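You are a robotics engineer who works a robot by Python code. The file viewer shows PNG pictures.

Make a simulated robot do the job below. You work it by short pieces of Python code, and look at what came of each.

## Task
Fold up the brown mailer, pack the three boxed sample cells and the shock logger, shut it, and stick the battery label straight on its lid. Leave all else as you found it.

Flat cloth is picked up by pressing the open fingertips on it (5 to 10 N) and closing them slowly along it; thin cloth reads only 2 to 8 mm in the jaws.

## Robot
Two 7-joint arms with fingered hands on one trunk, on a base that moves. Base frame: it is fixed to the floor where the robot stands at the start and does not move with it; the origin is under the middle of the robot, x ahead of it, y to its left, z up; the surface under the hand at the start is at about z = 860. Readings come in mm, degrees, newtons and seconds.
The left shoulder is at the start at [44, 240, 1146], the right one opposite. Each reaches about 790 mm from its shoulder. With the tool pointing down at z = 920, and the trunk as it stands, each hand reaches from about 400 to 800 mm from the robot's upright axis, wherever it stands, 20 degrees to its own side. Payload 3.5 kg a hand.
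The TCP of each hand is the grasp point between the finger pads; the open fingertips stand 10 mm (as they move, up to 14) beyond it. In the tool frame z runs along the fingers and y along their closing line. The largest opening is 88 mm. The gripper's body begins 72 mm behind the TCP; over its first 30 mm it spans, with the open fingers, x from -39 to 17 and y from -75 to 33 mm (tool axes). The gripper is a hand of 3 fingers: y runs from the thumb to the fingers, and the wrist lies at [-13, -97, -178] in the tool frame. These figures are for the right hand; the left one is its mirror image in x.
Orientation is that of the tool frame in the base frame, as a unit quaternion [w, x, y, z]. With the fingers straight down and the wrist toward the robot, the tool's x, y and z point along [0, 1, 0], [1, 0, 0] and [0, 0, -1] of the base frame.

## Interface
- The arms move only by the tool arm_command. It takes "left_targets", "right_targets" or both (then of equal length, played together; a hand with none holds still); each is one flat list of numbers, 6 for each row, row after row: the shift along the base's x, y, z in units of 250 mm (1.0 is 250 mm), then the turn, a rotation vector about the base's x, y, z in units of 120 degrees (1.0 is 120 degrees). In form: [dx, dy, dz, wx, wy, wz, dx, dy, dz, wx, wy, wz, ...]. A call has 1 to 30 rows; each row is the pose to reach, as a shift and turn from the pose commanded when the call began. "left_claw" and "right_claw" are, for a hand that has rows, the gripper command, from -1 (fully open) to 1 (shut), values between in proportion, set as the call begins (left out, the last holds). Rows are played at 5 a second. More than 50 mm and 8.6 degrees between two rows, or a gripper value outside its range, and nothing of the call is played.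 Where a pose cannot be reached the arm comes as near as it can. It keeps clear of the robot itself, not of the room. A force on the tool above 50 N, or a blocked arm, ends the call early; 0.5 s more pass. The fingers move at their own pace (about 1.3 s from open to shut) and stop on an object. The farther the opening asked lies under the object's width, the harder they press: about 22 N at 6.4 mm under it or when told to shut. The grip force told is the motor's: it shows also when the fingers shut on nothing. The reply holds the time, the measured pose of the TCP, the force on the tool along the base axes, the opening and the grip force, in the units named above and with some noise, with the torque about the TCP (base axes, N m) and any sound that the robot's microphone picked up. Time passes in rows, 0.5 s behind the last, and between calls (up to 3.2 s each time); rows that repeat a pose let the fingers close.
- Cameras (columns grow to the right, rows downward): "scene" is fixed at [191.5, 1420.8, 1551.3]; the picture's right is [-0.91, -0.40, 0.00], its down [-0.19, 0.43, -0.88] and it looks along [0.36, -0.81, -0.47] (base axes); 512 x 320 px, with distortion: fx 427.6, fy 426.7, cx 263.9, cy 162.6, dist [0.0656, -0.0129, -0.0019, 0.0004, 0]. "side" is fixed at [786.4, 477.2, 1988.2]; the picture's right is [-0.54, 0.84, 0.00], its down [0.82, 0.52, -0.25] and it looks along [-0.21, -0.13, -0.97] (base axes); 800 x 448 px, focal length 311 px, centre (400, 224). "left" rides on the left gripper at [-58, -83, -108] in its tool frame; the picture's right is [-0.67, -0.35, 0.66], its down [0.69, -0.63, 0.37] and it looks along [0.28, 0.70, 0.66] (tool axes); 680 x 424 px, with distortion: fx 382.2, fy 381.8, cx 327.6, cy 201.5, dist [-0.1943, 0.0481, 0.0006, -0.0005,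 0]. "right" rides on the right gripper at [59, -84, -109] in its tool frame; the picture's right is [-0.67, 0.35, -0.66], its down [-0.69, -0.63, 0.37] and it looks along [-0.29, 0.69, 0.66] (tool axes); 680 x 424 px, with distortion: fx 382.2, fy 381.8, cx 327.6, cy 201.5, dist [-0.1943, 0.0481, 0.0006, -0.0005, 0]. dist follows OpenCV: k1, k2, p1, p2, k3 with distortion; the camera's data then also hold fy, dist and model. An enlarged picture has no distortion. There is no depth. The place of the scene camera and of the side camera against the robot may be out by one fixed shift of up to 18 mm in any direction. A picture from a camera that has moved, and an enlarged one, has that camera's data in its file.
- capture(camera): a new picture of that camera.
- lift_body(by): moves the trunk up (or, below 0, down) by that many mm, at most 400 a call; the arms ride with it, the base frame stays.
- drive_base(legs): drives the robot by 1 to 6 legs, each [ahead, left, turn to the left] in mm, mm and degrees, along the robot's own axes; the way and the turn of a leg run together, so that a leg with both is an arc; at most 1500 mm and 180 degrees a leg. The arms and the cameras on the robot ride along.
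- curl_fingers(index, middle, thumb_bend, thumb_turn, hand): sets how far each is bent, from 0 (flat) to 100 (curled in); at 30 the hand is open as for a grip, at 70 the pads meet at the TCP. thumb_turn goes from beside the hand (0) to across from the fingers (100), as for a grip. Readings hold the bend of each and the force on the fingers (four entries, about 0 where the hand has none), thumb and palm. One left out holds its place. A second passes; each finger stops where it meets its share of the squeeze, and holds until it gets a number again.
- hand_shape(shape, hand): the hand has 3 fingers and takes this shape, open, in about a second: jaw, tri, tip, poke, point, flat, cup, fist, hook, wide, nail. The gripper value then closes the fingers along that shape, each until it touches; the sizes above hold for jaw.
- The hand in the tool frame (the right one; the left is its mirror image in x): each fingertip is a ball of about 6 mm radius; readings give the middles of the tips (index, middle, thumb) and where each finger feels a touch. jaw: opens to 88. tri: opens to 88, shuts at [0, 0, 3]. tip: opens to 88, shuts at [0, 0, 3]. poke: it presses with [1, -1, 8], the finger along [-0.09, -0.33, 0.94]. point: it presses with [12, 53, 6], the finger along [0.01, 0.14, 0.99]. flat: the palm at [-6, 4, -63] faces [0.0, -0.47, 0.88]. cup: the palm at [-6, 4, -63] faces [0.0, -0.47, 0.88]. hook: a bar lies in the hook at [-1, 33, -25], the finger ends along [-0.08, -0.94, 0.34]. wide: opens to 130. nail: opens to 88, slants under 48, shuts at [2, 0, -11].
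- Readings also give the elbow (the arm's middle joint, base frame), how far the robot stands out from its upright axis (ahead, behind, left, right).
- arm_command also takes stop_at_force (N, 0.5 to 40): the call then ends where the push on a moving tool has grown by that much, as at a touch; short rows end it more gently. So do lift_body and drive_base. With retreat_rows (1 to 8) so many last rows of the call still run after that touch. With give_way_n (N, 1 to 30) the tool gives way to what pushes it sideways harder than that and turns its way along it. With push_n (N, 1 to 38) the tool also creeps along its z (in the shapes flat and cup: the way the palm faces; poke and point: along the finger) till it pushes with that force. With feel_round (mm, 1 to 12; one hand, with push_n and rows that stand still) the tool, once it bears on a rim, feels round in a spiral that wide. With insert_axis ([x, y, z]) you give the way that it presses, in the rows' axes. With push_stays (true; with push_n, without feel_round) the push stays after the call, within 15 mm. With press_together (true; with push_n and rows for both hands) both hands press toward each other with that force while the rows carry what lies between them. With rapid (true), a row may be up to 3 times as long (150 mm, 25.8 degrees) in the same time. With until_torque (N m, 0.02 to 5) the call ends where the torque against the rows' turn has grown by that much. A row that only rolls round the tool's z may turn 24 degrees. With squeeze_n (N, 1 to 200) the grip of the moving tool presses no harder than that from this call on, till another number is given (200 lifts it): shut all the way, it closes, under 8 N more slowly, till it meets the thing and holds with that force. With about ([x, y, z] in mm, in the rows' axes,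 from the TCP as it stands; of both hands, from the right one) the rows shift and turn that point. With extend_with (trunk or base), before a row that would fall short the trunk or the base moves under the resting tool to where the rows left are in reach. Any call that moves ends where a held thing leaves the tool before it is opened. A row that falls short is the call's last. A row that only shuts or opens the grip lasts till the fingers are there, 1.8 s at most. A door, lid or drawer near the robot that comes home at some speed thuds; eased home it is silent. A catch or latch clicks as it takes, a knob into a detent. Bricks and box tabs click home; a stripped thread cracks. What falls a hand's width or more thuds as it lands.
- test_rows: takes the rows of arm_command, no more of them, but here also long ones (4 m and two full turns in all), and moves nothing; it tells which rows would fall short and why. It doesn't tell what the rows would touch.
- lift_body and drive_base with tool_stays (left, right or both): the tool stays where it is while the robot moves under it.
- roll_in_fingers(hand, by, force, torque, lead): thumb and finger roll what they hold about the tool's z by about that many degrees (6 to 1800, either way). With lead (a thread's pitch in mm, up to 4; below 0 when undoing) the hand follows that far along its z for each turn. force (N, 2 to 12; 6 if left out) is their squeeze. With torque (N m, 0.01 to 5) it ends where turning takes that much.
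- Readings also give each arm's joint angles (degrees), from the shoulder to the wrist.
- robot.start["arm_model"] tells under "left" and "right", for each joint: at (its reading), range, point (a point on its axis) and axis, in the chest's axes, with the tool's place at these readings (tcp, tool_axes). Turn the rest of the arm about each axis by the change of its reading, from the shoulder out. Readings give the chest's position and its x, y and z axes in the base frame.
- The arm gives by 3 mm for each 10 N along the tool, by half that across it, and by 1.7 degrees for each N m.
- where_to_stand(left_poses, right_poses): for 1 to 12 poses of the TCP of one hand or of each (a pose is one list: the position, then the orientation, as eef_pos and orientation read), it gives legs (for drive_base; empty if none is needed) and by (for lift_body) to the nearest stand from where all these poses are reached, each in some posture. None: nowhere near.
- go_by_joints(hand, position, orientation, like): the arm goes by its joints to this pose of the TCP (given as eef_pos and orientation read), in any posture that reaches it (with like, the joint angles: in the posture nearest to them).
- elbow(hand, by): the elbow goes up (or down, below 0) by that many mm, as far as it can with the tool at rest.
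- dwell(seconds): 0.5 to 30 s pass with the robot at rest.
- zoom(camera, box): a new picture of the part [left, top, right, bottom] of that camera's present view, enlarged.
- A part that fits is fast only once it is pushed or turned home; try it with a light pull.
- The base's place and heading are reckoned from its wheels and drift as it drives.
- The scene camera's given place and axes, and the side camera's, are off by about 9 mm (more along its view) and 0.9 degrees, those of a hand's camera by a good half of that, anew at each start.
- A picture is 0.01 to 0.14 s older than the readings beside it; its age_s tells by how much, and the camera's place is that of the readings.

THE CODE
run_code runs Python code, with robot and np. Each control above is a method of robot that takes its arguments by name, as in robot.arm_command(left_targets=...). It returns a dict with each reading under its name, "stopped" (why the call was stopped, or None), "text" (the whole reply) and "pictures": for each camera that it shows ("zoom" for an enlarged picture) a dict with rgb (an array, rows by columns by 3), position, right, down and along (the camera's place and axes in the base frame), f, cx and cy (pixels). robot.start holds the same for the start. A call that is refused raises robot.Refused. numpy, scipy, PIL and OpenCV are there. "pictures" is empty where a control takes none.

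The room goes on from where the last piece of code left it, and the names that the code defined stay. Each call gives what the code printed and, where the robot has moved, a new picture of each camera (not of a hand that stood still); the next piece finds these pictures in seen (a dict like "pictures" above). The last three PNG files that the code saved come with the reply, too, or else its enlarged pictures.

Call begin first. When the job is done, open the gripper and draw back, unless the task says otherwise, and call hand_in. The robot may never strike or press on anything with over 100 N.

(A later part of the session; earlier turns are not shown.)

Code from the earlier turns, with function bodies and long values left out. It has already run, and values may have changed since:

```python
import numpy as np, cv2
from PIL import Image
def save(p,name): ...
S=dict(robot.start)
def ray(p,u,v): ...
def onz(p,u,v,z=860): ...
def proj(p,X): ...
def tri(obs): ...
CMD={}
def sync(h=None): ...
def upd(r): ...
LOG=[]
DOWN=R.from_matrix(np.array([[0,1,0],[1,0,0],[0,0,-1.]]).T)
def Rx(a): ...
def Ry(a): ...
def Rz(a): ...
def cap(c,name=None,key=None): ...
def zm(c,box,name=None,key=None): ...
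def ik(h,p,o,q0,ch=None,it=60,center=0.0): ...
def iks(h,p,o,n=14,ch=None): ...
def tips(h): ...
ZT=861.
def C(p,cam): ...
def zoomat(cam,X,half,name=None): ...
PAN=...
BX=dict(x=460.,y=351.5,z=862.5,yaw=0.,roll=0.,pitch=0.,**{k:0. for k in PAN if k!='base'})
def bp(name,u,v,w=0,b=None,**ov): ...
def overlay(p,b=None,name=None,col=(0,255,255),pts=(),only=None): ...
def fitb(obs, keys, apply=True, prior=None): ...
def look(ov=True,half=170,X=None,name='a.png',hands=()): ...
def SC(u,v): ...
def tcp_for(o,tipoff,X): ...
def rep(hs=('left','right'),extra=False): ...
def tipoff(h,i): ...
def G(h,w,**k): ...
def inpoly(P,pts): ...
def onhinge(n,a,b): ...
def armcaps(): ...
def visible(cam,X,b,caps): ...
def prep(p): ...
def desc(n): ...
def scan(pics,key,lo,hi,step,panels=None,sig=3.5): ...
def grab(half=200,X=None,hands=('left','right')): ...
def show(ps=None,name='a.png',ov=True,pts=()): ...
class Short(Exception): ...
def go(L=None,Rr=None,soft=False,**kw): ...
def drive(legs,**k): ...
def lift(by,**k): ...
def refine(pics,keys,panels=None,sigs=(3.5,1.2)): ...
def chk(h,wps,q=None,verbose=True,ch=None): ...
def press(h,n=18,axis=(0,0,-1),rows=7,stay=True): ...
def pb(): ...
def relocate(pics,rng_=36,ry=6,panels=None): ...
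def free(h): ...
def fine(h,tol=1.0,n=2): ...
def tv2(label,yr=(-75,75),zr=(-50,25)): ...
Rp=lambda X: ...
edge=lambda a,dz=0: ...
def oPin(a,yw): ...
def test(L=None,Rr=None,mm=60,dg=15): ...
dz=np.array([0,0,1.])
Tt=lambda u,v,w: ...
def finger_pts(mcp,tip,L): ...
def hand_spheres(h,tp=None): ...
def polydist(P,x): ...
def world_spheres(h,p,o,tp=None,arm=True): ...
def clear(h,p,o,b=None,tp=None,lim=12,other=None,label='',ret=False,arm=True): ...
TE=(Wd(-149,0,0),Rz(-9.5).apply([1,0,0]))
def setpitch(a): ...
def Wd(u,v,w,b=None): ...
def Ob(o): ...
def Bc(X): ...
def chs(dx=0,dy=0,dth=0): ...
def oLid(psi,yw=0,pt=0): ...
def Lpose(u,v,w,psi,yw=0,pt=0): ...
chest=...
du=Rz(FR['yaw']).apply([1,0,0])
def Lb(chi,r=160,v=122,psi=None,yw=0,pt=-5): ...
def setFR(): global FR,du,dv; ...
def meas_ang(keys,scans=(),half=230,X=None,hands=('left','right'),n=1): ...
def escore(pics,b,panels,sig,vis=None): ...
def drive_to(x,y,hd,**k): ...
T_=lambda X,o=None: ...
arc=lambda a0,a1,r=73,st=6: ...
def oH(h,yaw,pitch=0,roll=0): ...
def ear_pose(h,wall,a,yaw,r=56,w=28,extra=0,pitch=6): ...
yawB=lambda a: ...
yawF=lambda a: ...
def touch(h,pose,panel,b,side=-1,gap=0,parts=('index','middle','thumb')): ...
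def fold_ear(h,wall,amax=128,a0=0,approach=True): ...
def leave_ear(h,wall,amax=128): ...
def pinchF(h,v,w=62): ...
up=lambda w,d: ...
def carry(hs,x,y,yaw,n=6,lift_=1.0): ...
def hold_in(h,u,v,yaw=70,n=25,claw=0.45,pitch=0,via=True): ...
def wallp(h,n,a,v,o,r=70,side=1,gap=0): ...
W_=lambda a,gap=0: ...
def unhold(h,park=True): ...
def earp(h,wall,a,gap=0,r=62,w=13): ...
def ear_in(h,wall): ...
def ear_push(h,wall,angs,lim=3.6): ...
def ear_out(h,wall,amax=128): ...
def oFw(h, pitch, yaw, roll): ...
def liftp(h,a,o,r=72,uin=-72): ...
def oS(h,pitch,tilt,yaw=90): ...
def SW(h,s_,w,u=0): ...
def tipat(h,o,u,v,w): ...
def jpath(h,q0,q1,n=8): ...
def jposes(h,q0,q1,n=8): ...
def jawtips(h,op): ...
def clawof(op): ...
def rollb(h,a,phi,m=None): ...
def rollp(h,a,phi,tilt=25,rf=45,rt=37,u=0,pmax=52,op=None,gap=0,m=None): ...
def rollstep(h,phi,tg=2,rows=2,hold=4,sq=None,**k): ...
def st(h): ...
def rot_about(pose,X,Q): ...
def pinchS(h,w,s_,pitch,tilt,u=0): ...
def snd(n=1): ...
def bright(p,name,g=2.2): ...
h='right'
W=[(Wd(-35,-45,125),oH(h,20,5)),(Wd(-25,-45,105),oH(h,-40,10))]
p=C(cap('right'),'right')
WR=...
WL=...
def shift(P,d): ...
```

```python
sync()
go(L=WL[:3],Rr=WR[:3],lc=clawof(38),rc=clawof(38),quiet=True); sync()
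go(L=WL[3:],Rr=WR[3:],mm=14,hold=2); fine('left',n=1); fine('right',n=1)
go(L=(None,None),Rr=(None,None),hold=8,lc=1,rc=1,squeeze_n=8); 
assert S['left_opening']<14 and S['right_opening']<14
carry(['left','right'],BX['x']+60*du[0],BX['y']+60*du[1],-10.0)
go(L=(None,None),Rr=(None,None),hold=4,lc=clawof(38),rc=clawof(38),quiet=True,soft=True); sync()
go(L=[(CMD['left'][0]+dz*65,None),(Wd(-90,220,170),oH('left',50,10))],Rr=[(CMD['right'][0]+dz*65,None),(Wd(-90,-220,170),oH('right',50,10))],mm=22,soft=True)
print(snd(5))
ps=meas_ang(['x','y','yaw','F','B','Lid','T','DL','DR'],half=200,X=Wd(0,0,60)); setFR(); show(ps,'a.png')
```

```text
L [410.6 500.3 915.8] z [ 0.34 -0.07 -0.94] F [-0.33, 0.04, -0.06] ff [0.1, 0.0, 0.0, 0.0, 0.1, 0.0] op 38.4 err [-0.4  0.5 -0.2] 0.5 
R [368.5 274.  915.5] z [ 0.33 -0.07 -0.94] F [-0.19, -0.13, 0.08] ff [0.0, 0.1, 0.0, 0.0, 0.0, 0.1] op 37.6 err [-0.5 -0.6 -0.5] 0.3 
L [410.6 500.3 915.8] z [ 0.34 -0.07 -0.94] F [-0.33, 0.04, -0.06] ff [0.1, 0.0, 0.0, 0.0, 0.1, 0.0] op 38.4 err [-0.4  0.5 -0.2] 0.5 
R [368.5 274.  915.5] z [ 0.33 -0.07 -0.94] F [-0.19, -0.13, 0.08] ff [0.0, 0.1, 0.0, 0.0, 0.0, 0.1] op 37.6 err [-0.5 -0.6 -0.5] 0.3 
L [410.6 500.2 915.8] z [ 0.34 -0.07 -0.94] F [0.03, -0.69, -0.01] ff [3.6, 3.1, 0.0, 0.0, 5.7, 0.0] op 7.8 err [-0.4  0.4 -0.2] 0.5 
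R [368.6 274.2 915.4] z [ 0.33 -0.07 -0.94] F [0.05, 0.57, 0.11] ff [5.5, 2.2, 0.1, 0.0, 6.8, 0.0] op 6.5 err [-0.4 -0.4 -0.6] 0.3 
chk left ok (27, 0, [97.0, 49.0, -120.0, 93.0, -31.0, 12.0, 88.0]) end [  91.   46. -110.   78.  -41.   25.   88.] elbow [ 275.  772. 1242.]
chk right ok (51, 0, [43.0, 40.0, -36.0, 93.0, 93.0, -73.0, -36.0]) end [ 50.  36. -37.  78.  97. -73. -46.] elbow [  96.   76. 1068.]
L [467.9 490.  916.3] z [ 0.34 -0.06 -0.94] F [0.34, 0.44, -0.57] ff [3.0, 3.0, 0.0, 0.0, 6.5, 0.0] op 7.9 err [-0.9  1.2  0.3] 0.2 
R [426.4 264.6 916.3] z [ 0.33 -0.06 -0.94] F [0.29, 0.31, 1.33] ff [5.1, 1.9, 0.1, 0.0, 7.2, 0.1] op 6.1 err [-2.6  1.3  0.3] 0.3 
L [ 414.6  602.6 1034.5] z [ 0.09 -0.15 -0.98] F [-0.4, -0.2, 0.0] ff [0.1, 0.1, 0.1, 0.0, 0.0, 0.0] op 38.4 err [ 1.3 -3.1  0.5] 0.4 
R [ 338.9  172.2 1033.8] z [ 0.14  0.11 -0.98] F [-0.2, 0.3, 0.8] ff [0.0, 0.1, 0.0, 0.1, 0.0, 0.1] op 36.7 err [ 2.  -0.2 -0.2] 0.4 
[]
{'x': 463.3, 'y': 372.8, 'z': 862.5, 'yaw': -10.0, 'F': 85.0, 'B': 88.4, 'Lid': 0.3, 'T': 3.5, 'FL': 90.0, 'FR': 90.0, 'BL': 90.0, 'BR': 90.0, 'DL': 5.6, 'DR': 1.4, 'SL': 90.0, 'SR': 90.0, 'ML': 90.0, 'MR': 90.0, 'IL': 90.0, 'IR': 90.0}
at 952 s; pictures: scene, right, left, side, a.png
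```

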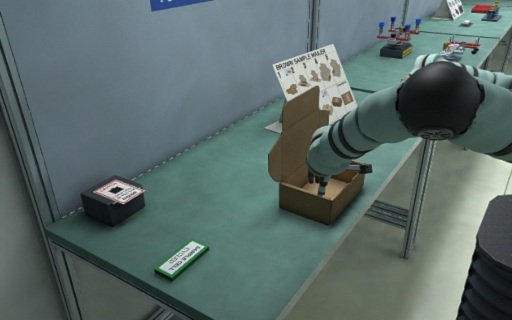

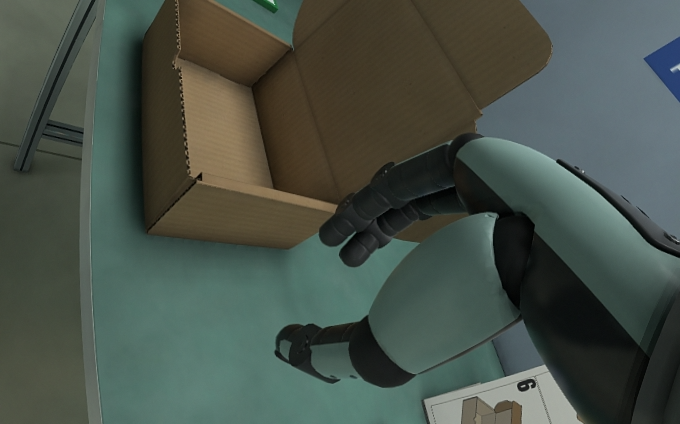

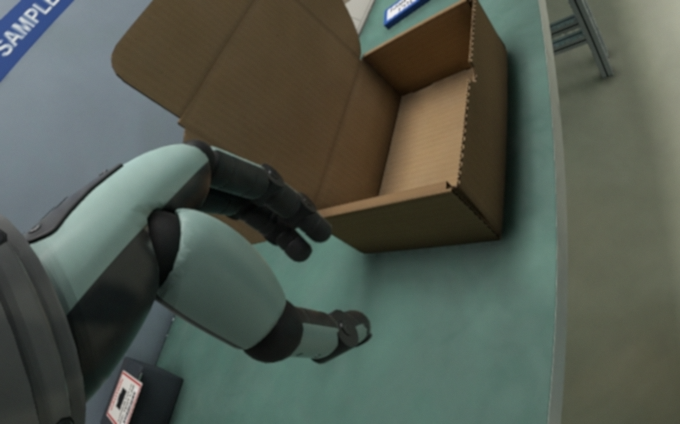

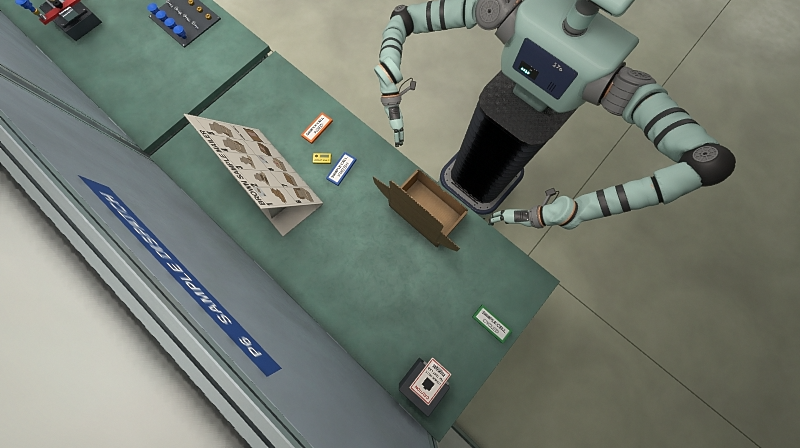

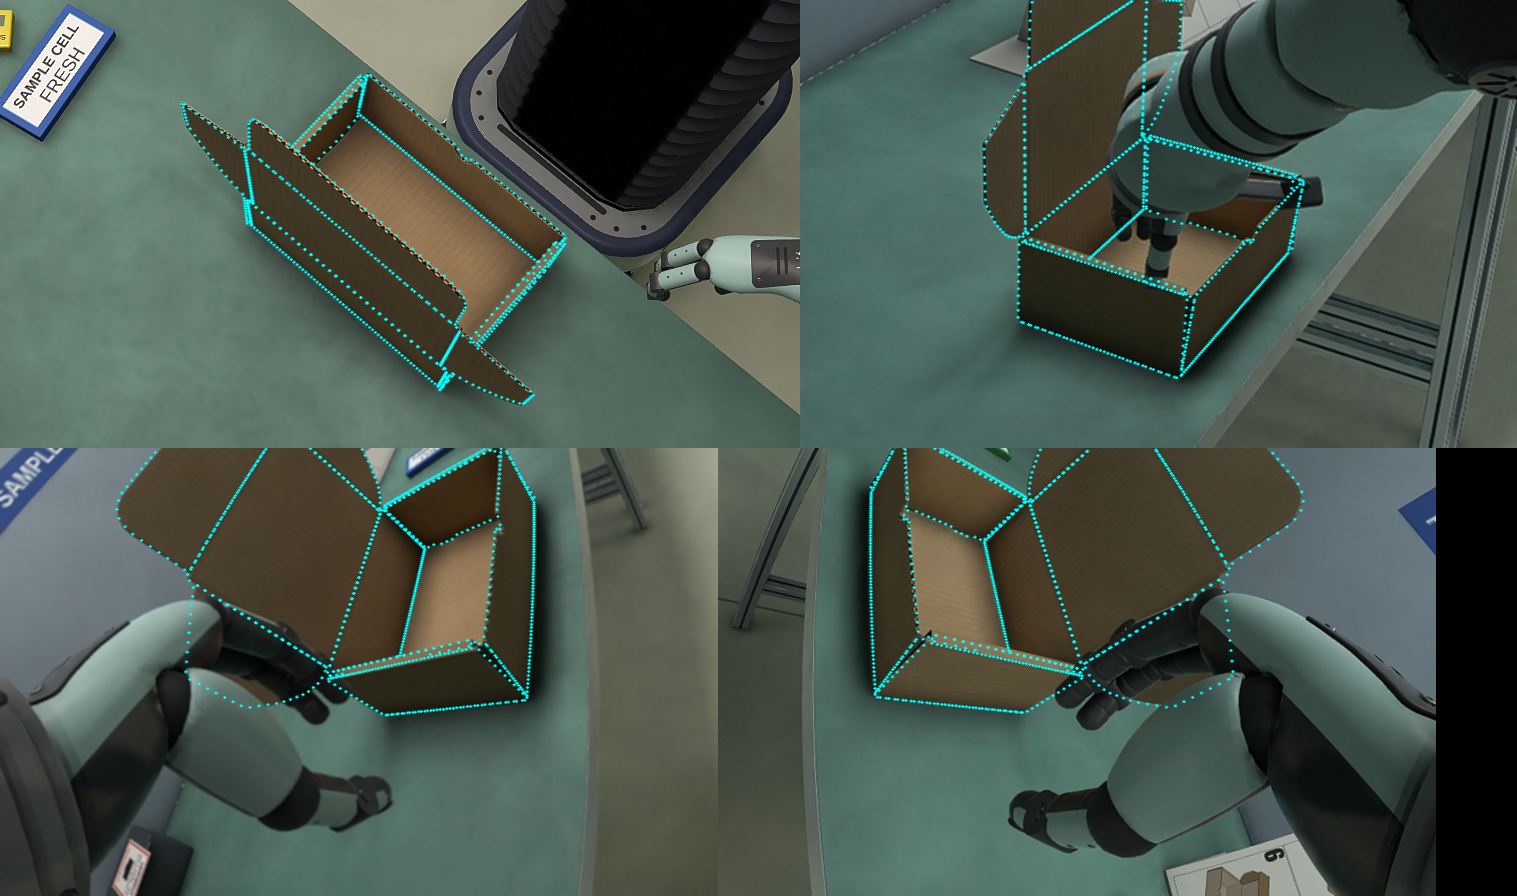

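```python
G('left',(Wd(-190,250,190),oH('left',20,15)),quiet=True); r=upd(robot.elbow(hand='left',by=-250)); sync(); print(S['left_joint angles'],S['left_elbow'])
G('right',(Wd(-190,-220,190),oH('right',30,10)),quiet=True)
pa=zoomat('side',[450,-90,870],170); pb_=zoomat('scene',[450,-90,870],150); pc=zoomat('side',[680,772,870],90)
save(pa,'a.png'); save(pb_,'b.png'); save(pc,'c.png')
```

```text
[133.5, 94.2, -148.0, 144.1, 27.8, -39.8, 105.7] [105.4, 952.1, 1364.2]
at 955 s; pictures: scene, right, left, side, a.png, b.png, c.png
```

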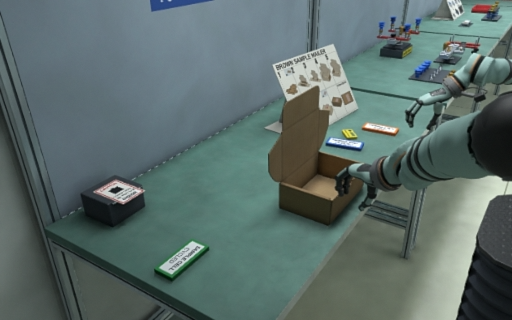

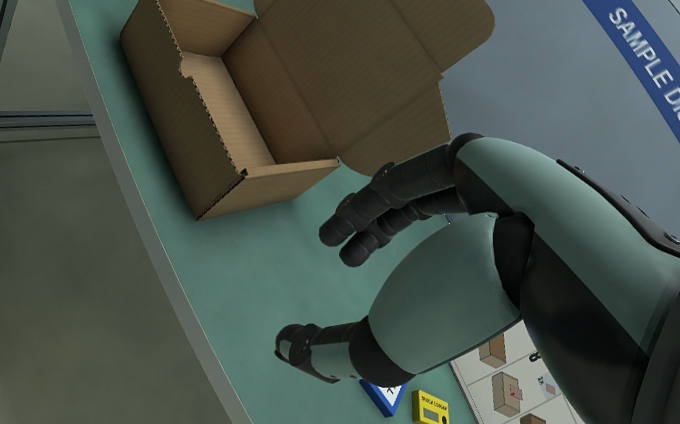

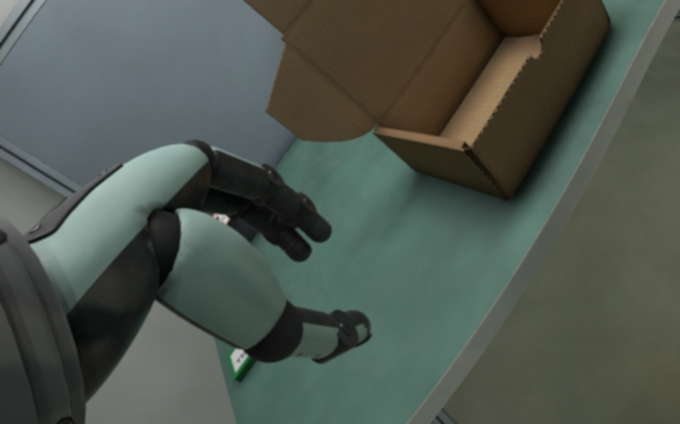

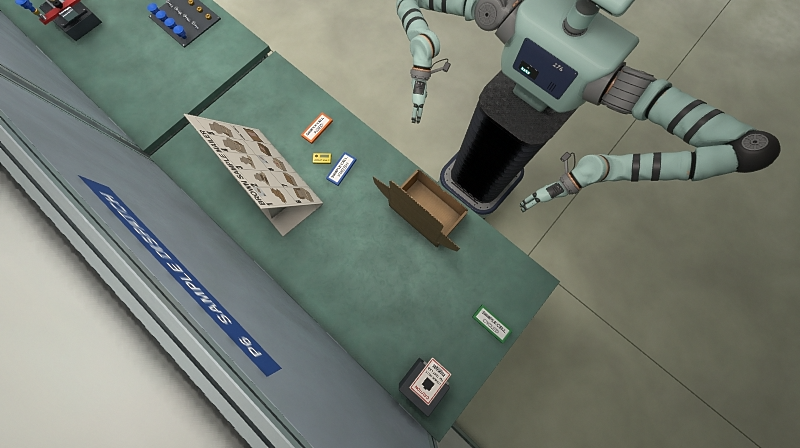

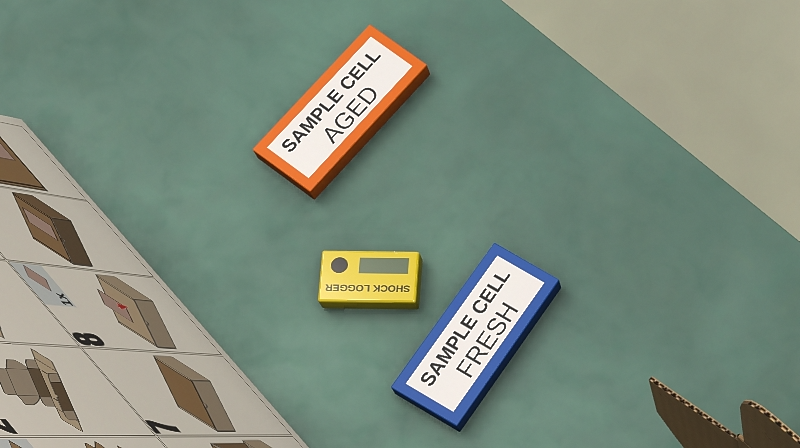

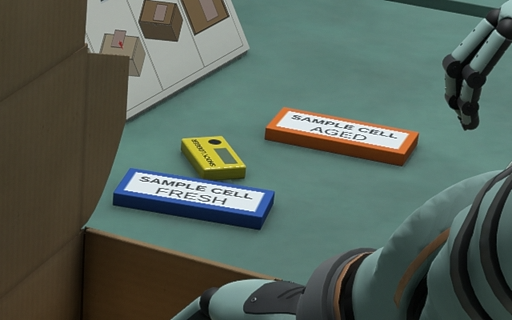

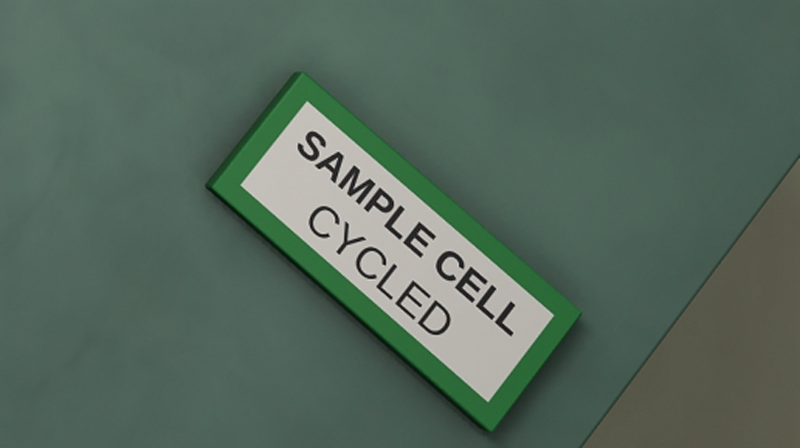

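```python
def rect(Pts):
    Pts=np.array(Pts); c=Pts.mean(0); a=(Pts[1]-Pts[0]+Pts[2]-Pts[3])/2; b=(Pts[3]-Pts[0]+Pts[2]-Pts[1])/2
    L,Wv=(a,b) if np.linalg.norm(a)>np.linalg.norm(b) else (b,a)
    return c.round(1),round(np.linalg.norm(L[:2]),1),round(np.linalg.norm(Wv[:2]),1),round((np.degrees(np.arctan2(L[1],L[0]))+90)%180-90,1)
for nm,A,B in (('orange',[(370,25),(428,66),(312,193),(253,150)],[(418,132),(406,154),(265,128),(283,108)]),
               ('blue',[(495,243),(560,281),(458,426),(391,386)],[(275,192),(262,217),(114,193),(130,168)]),
               ('logger',[(323,251),(421,252),(417,303),(318,301)],[(219,136),(246,165),(205,169),(181,139)])):
    T=[tri([(pa,*a),(pb_,*b)]) for a,b in zip(A,B)]
    print(nm,rect([t[0] for t in T]),[t[1] for t in T]); print('  side only',rect([onz(pa,*a,z=876) for a in A]))
t=onz(pb_,262,217,z=876); o_,d_=ray(pb_,261,229); k=np.linalg.norm((t-o_)[:2])/np.linalg.norm(d_[:2]); print('thick',876-(o_+d_*k)[2])
print('green',rect([onz(pc,*a,z=876) for a in [(303,72),(581,314),(490,431),(211,187)]]))
tg=(Wd(-130,270,200),oH('left',30,10))
for q,mg,el in iks('left',*tg,n=25): print(q.round(),round(mg),el.round())
```

```text
orange (array([ 394.3, -181.8,  872.8]), np.float64(129.6), np.float64(56.3), np.float64(-5.4)) [[0.4, 0.4], [1.5, 1.5], [0.5, 0.5], [0.4, 0.4]]
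  side only (array([ 396.1, -179.5,  876. ]), np.float64(129.0), np.float64(56.4), np.float64(-5.3))
blue (array([488.6,   3.3, 872.9]), np.float64(129.1), np.float64(56.3), np.float64(0.4)) [[0.5, 0.5], [1.0, 1.0], [0.7, 0.7], [0.1, 0.1]]
  side only (array([490.1,   4.9, 876. ]), np.float64(128.4), np.float64(56.2), np.float64(0.3))
logger (array([493.5, -85.3, 873.6]), np.float64(70.6), np.float64(37.6), np.float64(-58.6)) [[0.7, 0.7], [0.6, 0.6], [1.1, 1.1], [0.2, 0.2]]
  side only (array([494.5, -84. , 876. ]), np.float64(70.0), np.float64(39.0), np.float64(-59.0))
thick 11.293677050079282
green (array([690. , 771.2, 876. ]), np.float64(128.7), np.float64(54.8), np.float64(80.4))
[ 25.  53.   0. 124.  91. -96.  38.] 20 [ 124.  919. 1061.]
[ 29.  76. -17. 124.  89. -68.  38.] 20 [ 117.  971. 1163.]
[ 49.  91. -45. 125.  85. -47.  40.] 19 [ 116.  976. 1249.]
[ 81.  96. -83. 126.  80. -35.  42.] 18 [ 118.  966. 1300.]
[  25.   50.    2.  124. -149.   99.  157.] 15 [ 126.  910. 1051.]
[-45. 132.  35. 119.  80. -13.  43.] 15 [ 113.  918. 1373.]
[ -44.  133.   33.  119. -107.   12. -141.] 14 [ 114.  914. 1377.]
[123. -12. 134. 125.  90. 113.  22.] 11 [ 190.  501. 1317.]
[ 123.  -12.  134.  125.  -16. -113.  -83.] 11 [ 190.  501. 1317.]
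[-34. 143.  17. 119. 145.   2. -22.] 4 [ 118.  876. 1413.]
at 955 s; pictures: none, as the robot has not moved
```

```python
IT={'blue':dict(c=np.array([488.8,3.5]),yaw=0.4,L=129,W=56),'orange':dict(c=np.array([394.5,-181.5]),yaw=-5.4,L=129,W=56),'logger':dict(c=np.array([493.5,-85.3]),yaw=-58.6,L=70,W=38),'green':dict(c=np.array([689.7,772.]),yaw=80.4,L=129,W=56)}
sync(); G('left',(Wd(-70,300,200),oH('left',40,10)),soft=True); print(S['left_joint angles'],S['left_elbow'])
r=upd(robot.elbow(hand='left',by=-220)); sync(); print(S['left_joint angles'],S['left_elbow'],S['stopped'])
```

```text
L [ 443.4  681.8 1062.6] z [ 0.12 -0.13 -0.98] F [-0.2, 0.1, -0.6] ff [0.0, 0.1, 0.0, 0.1, 0.0, 0.0] op 38.4 err [-3.1  1.4 -1.4] 0.5 
[107.5, 88.0, -117.2, 106.2, 131.2, -23.2, -19.5] [150.6, 931.1, 1333.1]
[36.8, 67.1, -11.1, 106.0, 105.5, -79.0, 14.9] [153.7, 944.4, 1117.1] None
at 959 s; pictures: scene, left, side
```

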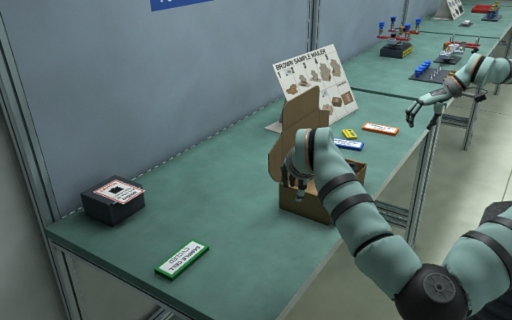

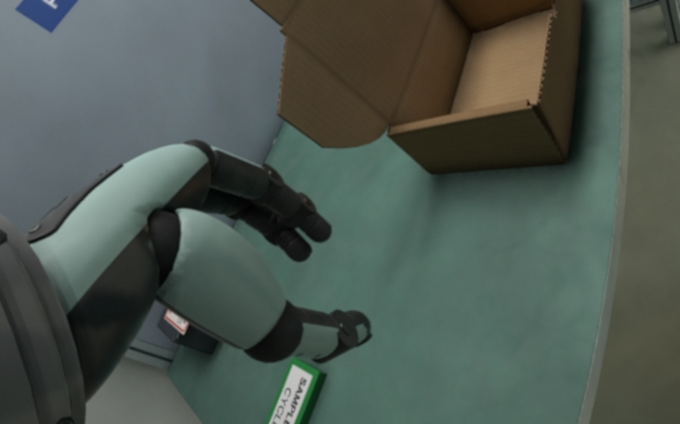

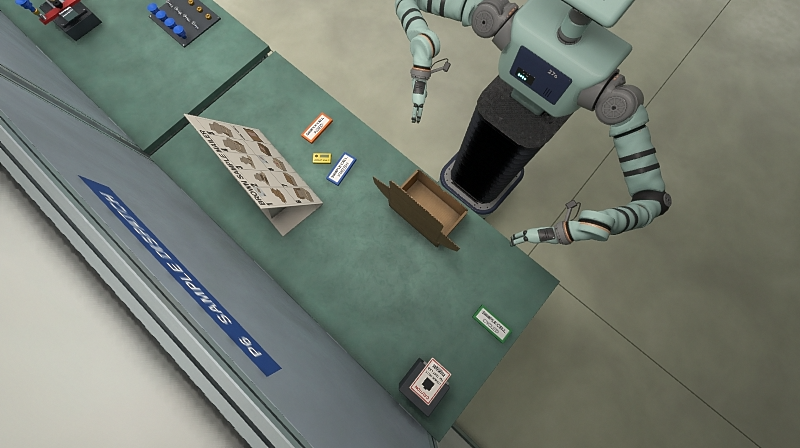

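```python
def oW(ang): return Rz(ang)*DOWN
def chat(x,y,hd,z):
    c,Cm=chest(); bx,by,bh=S['robot x, y, heading']; Q=Rz(hd-bh).as_matrix()
    c2=np.array([x,y,0])+Q@(c-[bx,by,0]); c2[2]=z
    return c2,Q@Cm
def gpose(n,off,ang,z=ZT+11.5):
    it=IT[n]; d=Rz(it['yaw']).apply([1,0,0]); return (np.r_[it['c'],z]+d*off,oW(ang))
PR={'blue':gpose('blue',-18,90.4),'orange':gpose('orange',-8,84.6),'logger':gpose('logger',0,31.4),'p1':(Wd(-15,40,12),oH('right',90)),'p1u':(Wd(-15,40,115),oH('right',90)),'p2':(Wd(-5,-40,12),oH('right',90))}
res=[]
for x in (-40,0,30):
  for y in (150,210,270):
    for hd in (-10,5):
      for z in (1150,1215):
        if (np.array([x,y,864])-TE[0])@TE[1]>-290: continue
        ch=chat(x,y,hd,z); ms=[]
        for k,P in PR.items():
            q,e,mg,pts=ik('right',*P,[50,40,-40,90,100,-70,-20],ch,center=0.5,it=45); ms.append(round(mg if e<2 else -e))
        res.append((min(ms),x,y,hd,z,ms,round(-(np.array([x,y,864])-TE[0])@TE[1])))
res.sort(reverse=True)
for r in res[:10]: print(r)
print(S['chest position'],S['robot x, y, heading'],S['stands out'])
```

```text
(29, -40, 270, 5, 1215, [40, 29, 56, 35, 41, 48], 363)
(28, 0, 270, 5, 1215, [40, 28, 46, 38, 43, 51], 324)
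(28, 0, 210, 5, 1215, [46, 31, 40, 28, 33, 42], 314)
(27, 30, 270, 5, 1215, [41, 27, 40, 40, 44, 46], 294)
(26, 0, 210, 5, 1150, [40, 26, 34, 32, 36, 45], 314)
(26, -40, 210, 5, 1150, [39, 26, 44, 29, 33, 43], 354)
(24, -40, 210, 5, 1215, [45, 32, 50, 24, 31, 39], 354)
(23, 30, 270, -10, 1215, [42, 30, 52, 23, 27, 36], 294)
(23, 30, 270, -10, 1150, [36, 23, 46, 26, 30, 39], 294)
(23, 0, 270, -10, 1150, [36, 25, 54, 23, 27, 36], 324)
[-113.4, 485.3, 1195.8] [-112.3, 484.6, -9.9] [563.0, 262.0, 573.0, 600.0]
at 959 s; pictures: none, as the robot has not moved
```

```python
def Rb(a,l,z):
    x,y,hd=S['robot x, y, heading']; return Rz(hd).apply([a,l,0])+[x,y,z]
def oB(ang,pitch=0): return Rz(S['robot x, y, heading'][2]+ang)*Ry(-pitch)*DOWN
W=[(Rb(400,420,1080),oB(-10,15))]
print(chk('left',W)); G('left',W,soft=True); print(S['left_joint angles'],S['left_elbow'])
drive_to(-10,240,5)
print(S['chest position'],S['left_eef_pos'],S['right_eef_pos'])
```

```text
chk left ok (18, 0, [-15.0, 73.0, 36.0, 126.0, 95.0, -71.0, 33.0]) end [-15.  73.  36. 126.  95. -71.  33.] elbow [ -13. 1009. 1124.]
True
L [ 353.   827.5 1080.4] z [ 0.25 -0.09 -0.97] F [0.4, -1.0, 0.7] ff [0.0, 0.1, 0.1, 0.0, 0.1, 0.0] op 38.4 err [-1.  -2.1  0.4] 0.2 
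[-13.6, 71.5, 36.5, 126.3, 95.1, -73.9, 33.9] [-11.7, 1006.9, 1114.7]
base [-8.3, 237.8, 4.5] None
[-10.1, 237.8, 1196.0] [357.3, 685.5, 1080.5] [404.6, 40.1, 1053.8]
at 965 s; pictures: scene, right, left, side
```

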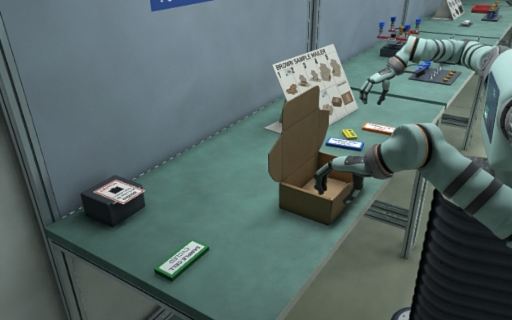

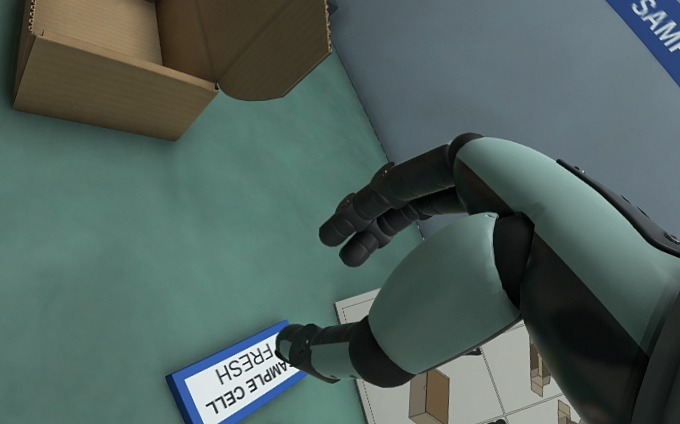

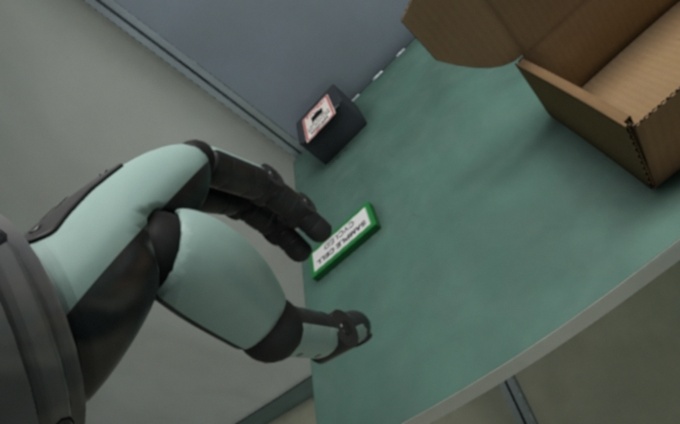

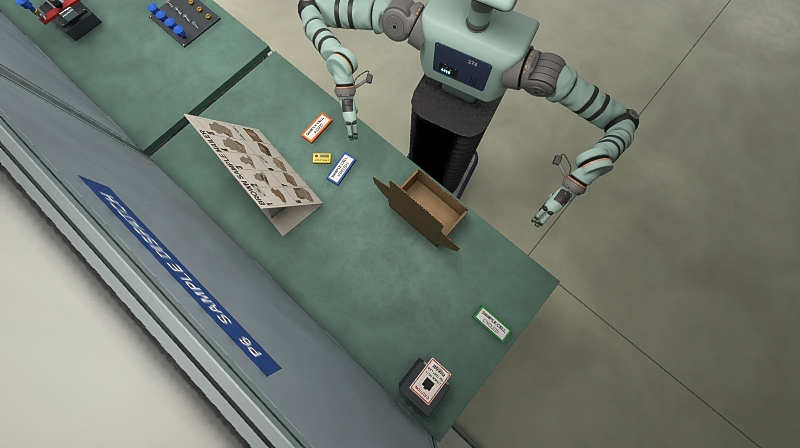

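```python
def corners(n,z=873):
    it=IT[n]; Q=Rz(it['yaw']); return np.array([np.r_[it['c'],z]+Q.apply([a*it['L']/2,b*it['W']/2,0]) for a,b in ((1,1),(1,-1),(-1,-1),(-1,1))])
def over(p,polys,name,k=1.5):
    im=cv2.resize(np.asarray(p['rgb']).astype(np.uint8),None,fx=k,fy=k,interpolation=cv2.INTER_CUBIC)
    for P in polys:
        for a,b in zip(P,np.roll(P,-1,0)):
            for X in np.linspace(a,b,max(3,int(np.linalg.norm(a-b)/4))):
                if (X-p['position'])@p['along']<0.55*np.linalg.norm(X-p['position']): continue
                u,v=(proj(p,X)[0]+.5)*k-.5
                if abs(u)<3000 and abs(v)<3000: cv2.circle(im,(int(u*16),int(v*16)),18,(255,0,255),-1,cv2.LINE_AA,4)
    Image.fromarray(im).save(name)
h='right'; P=gpose('blue',-18,90.4); W=[shift(P,dz*120),shift(P,dz*45)]
assert chk(h,W+[P]); sync(h)
G(h,W[:1],rc=clawof(72),quiet=True); sync(h); G(h,W[1:],mm=20,hold=2); fine(h,n=1)
p=C(cap(h),h); over(p,[corners('blue'),corners('logger')],'a.png')
ps=grab(150,[480,0,890],['right']); show(ps[:2],'b.png',ov=False,pts=list(tips(h)))
```

```text
chk right ok (11, 0, [24.0, 79.0, -11.0, 133.0, 95.0, -68.0, 34.0]) end [ 33.  54. -26.  88. 120. -92. -38.] elbow [ 219. -205. 1047.]
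R [472.7   3.4 917.8] z [ 0.  0. -1.] F [0.02, -0.42, 0.05] ff [0.0, 0.0, 0.1, 0.1, 0.1, 0.0] op 73.2 err [1.9 0.  0.3] 0.1 
R [469.7   4.5 917.4] z [ 0.  0. -1.] F [0.14, -0.01, -0.06] ff [0.0, 0.1, 0.0, 0.0, 0.0, 0.0] op 73.2 err [-1.1  1.1 -0.1] 0.1
at 969 s; pictures: scene, right, side, a.png, b.png
```

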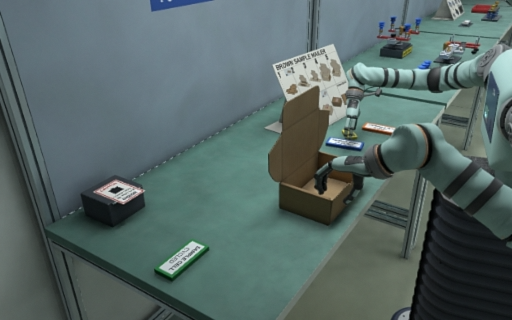

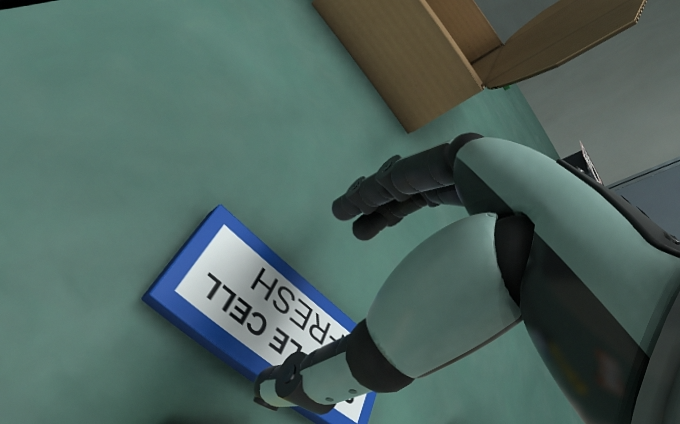

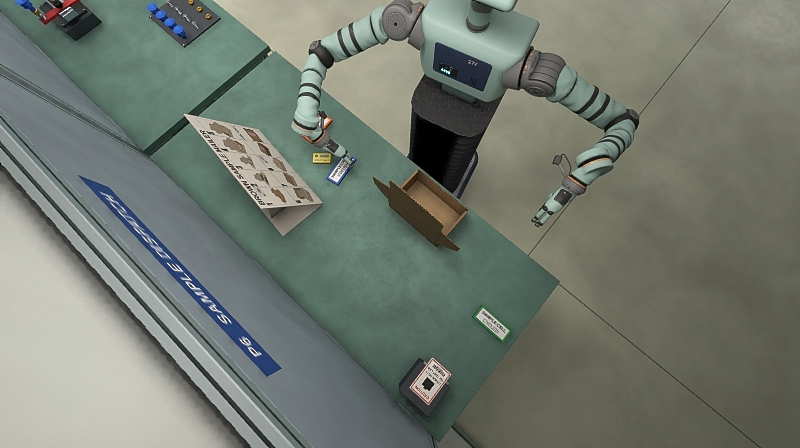

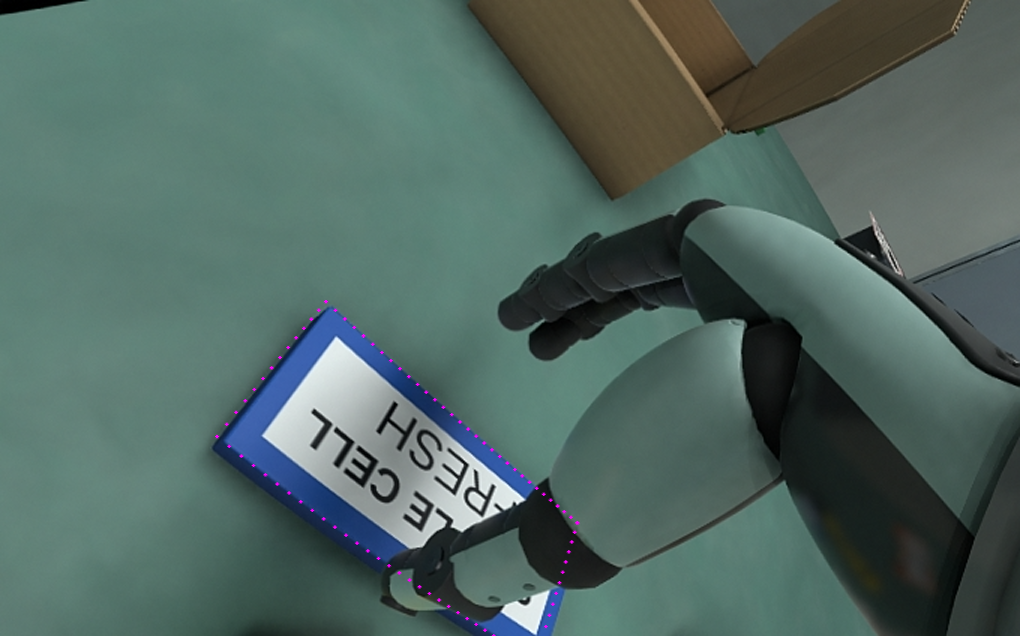

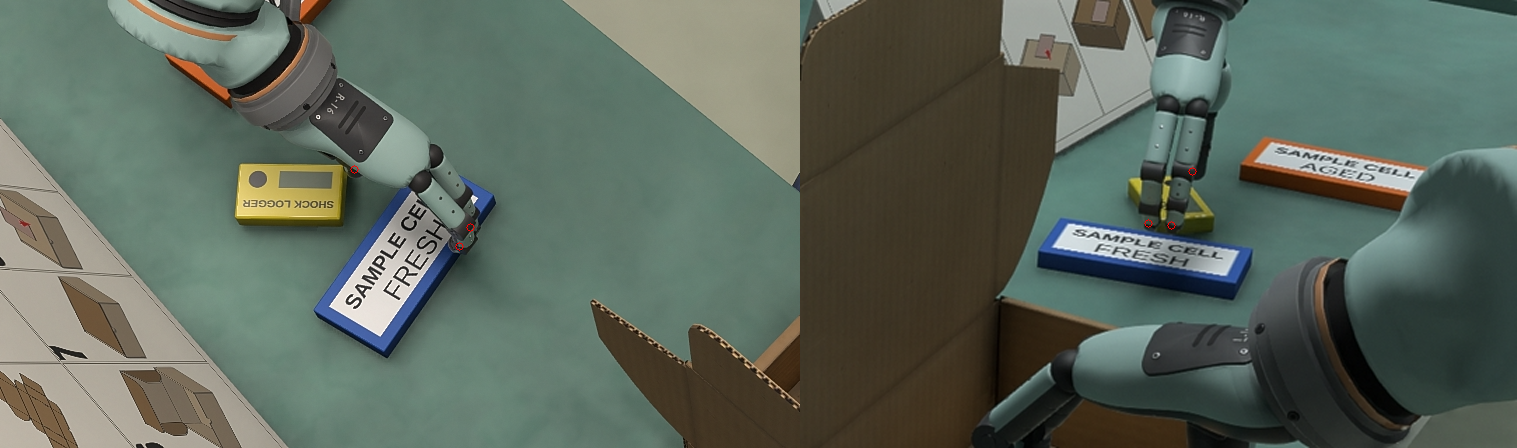

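```python
def pick(h,P,wid,sq=12):
    c=h[0]+'c'
    r=G(h,[shift(P,dz*12)],mm=12,hold=1,quiet=True); sync(h)
    r=G(h,[P],mm=4,hold=2,stop_at_force=3); print('tips z',(tips(h)[:,2]-ZT).round(1))
    if r['stopped']: G(h,(CMD[h][0]+dz*1.5,None),hold=1,quiet=True)
    r=G(h,(None,None),hold=7,squeeze_n=sq,**{c:1}); print('tips z',(tips(h)[:,2]-ZT).round(1))
    assert abs(S[h+'_opening']-wid)<8
    r=G(h,(CMD[h][0]+dz*20,None),mm=5,hold=3)
P=shift(gpose('blue',-18,90.4),np.array([0,-1,0.]))
pick(h,P,56)
ps=grab(110,[480,0,890],['right']); show(ps[:2],'b.png',ov=False)
```

```text
R [471.4   2.2 873.7] z [ 0.  0. -1.] F [-0.04, -0.13, 0.37] ff [0.0, 0.0, 0.1, 0.0, 0.1, 0.1] op 73.2 err [ 0.6 -0.2  1.2] 0.1 
tips z [ 9.1  8.3 10.2]
R [471.5   2.2 873.6] z [ 0.  0. -1.] F [0.11, 0.02, 0.08] ff [6.5, 4.4, 0.0, 0.0, 10.8, 0.1] op 50.9 err [ 0.7 -0.2  1.1] 0.1 
tips z [ 9.3  9.8 10.3]
R [471.2   2.7 892.9] z [-0. -0. -1.] F [-0.06, 0.04, -1.19] ff [6.7, 4.3, 0.0, 0.0, 10.9, 0.1] op 50.8 err [0.4 0.3 0.4] 0.1
at 976 s; pictures: scene, right, side, b.png
```

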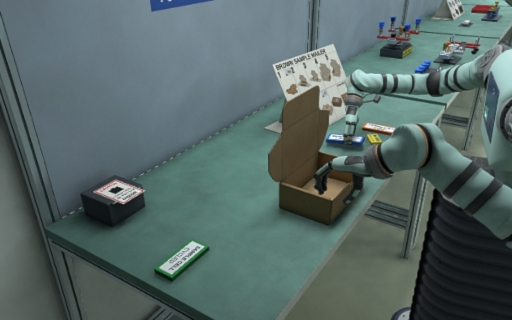

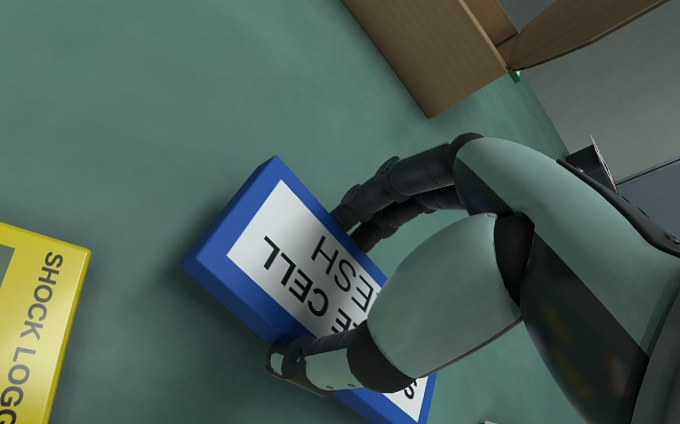

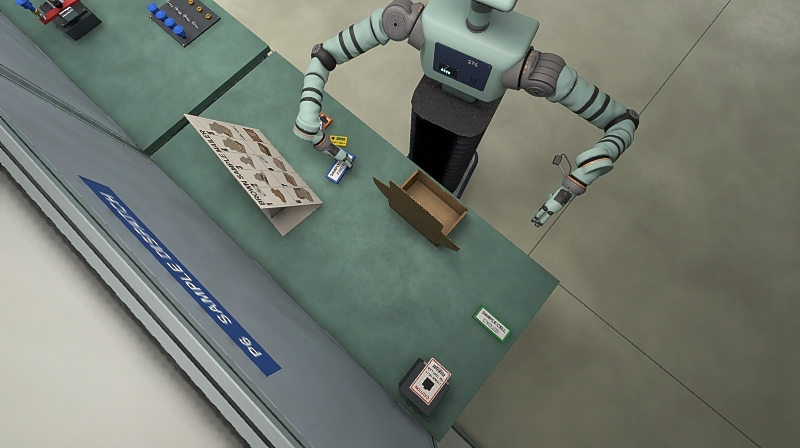

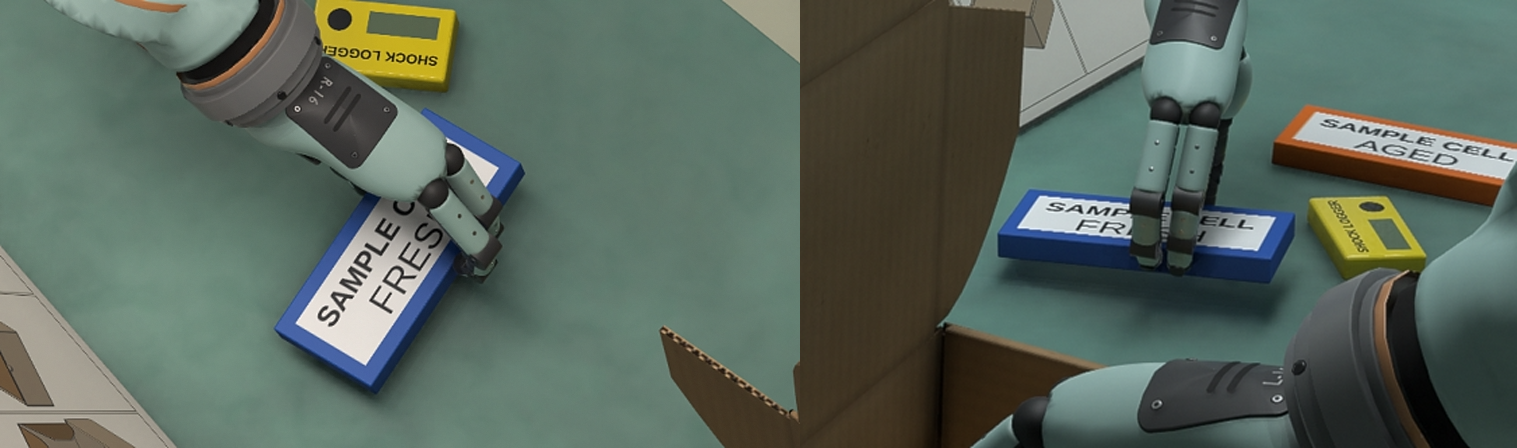

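```python
print([l for t in LOG[-5:] for l in t.split('\n') if 'heard' in l])
pa=zoomat('side',[450,-60,870],170); pb_=zoomat('scene',[450,-60,870],150)
save(pa,'a.png'); save(pb_,'b.png')
ps=meas_ang(['x','y','yaw'],half=200,X=Wd(0,0,60)); show(ps,'c.png')
```

```text
[]
{'x': 463.3, 'y': 372.8, 'z': 862.5, 'yaw': -10.0, 'F': 85.0, 'B': 88.4, 'Lid': 0.3, 'T': 3.5, 'FL': 90.0, 'FR': 90.0, 'BL': 90.0, 'BR': 90.0, 'DL': 5.6, 'DR': 1.4, 'SL': 90.0, 'SR': 90.0, 'ML': 90.0, 'MR': 90.0, 'IL': 90.0, 'IR': 90.0}
at 976 s; pictures: a.png, b.png, c.png
```

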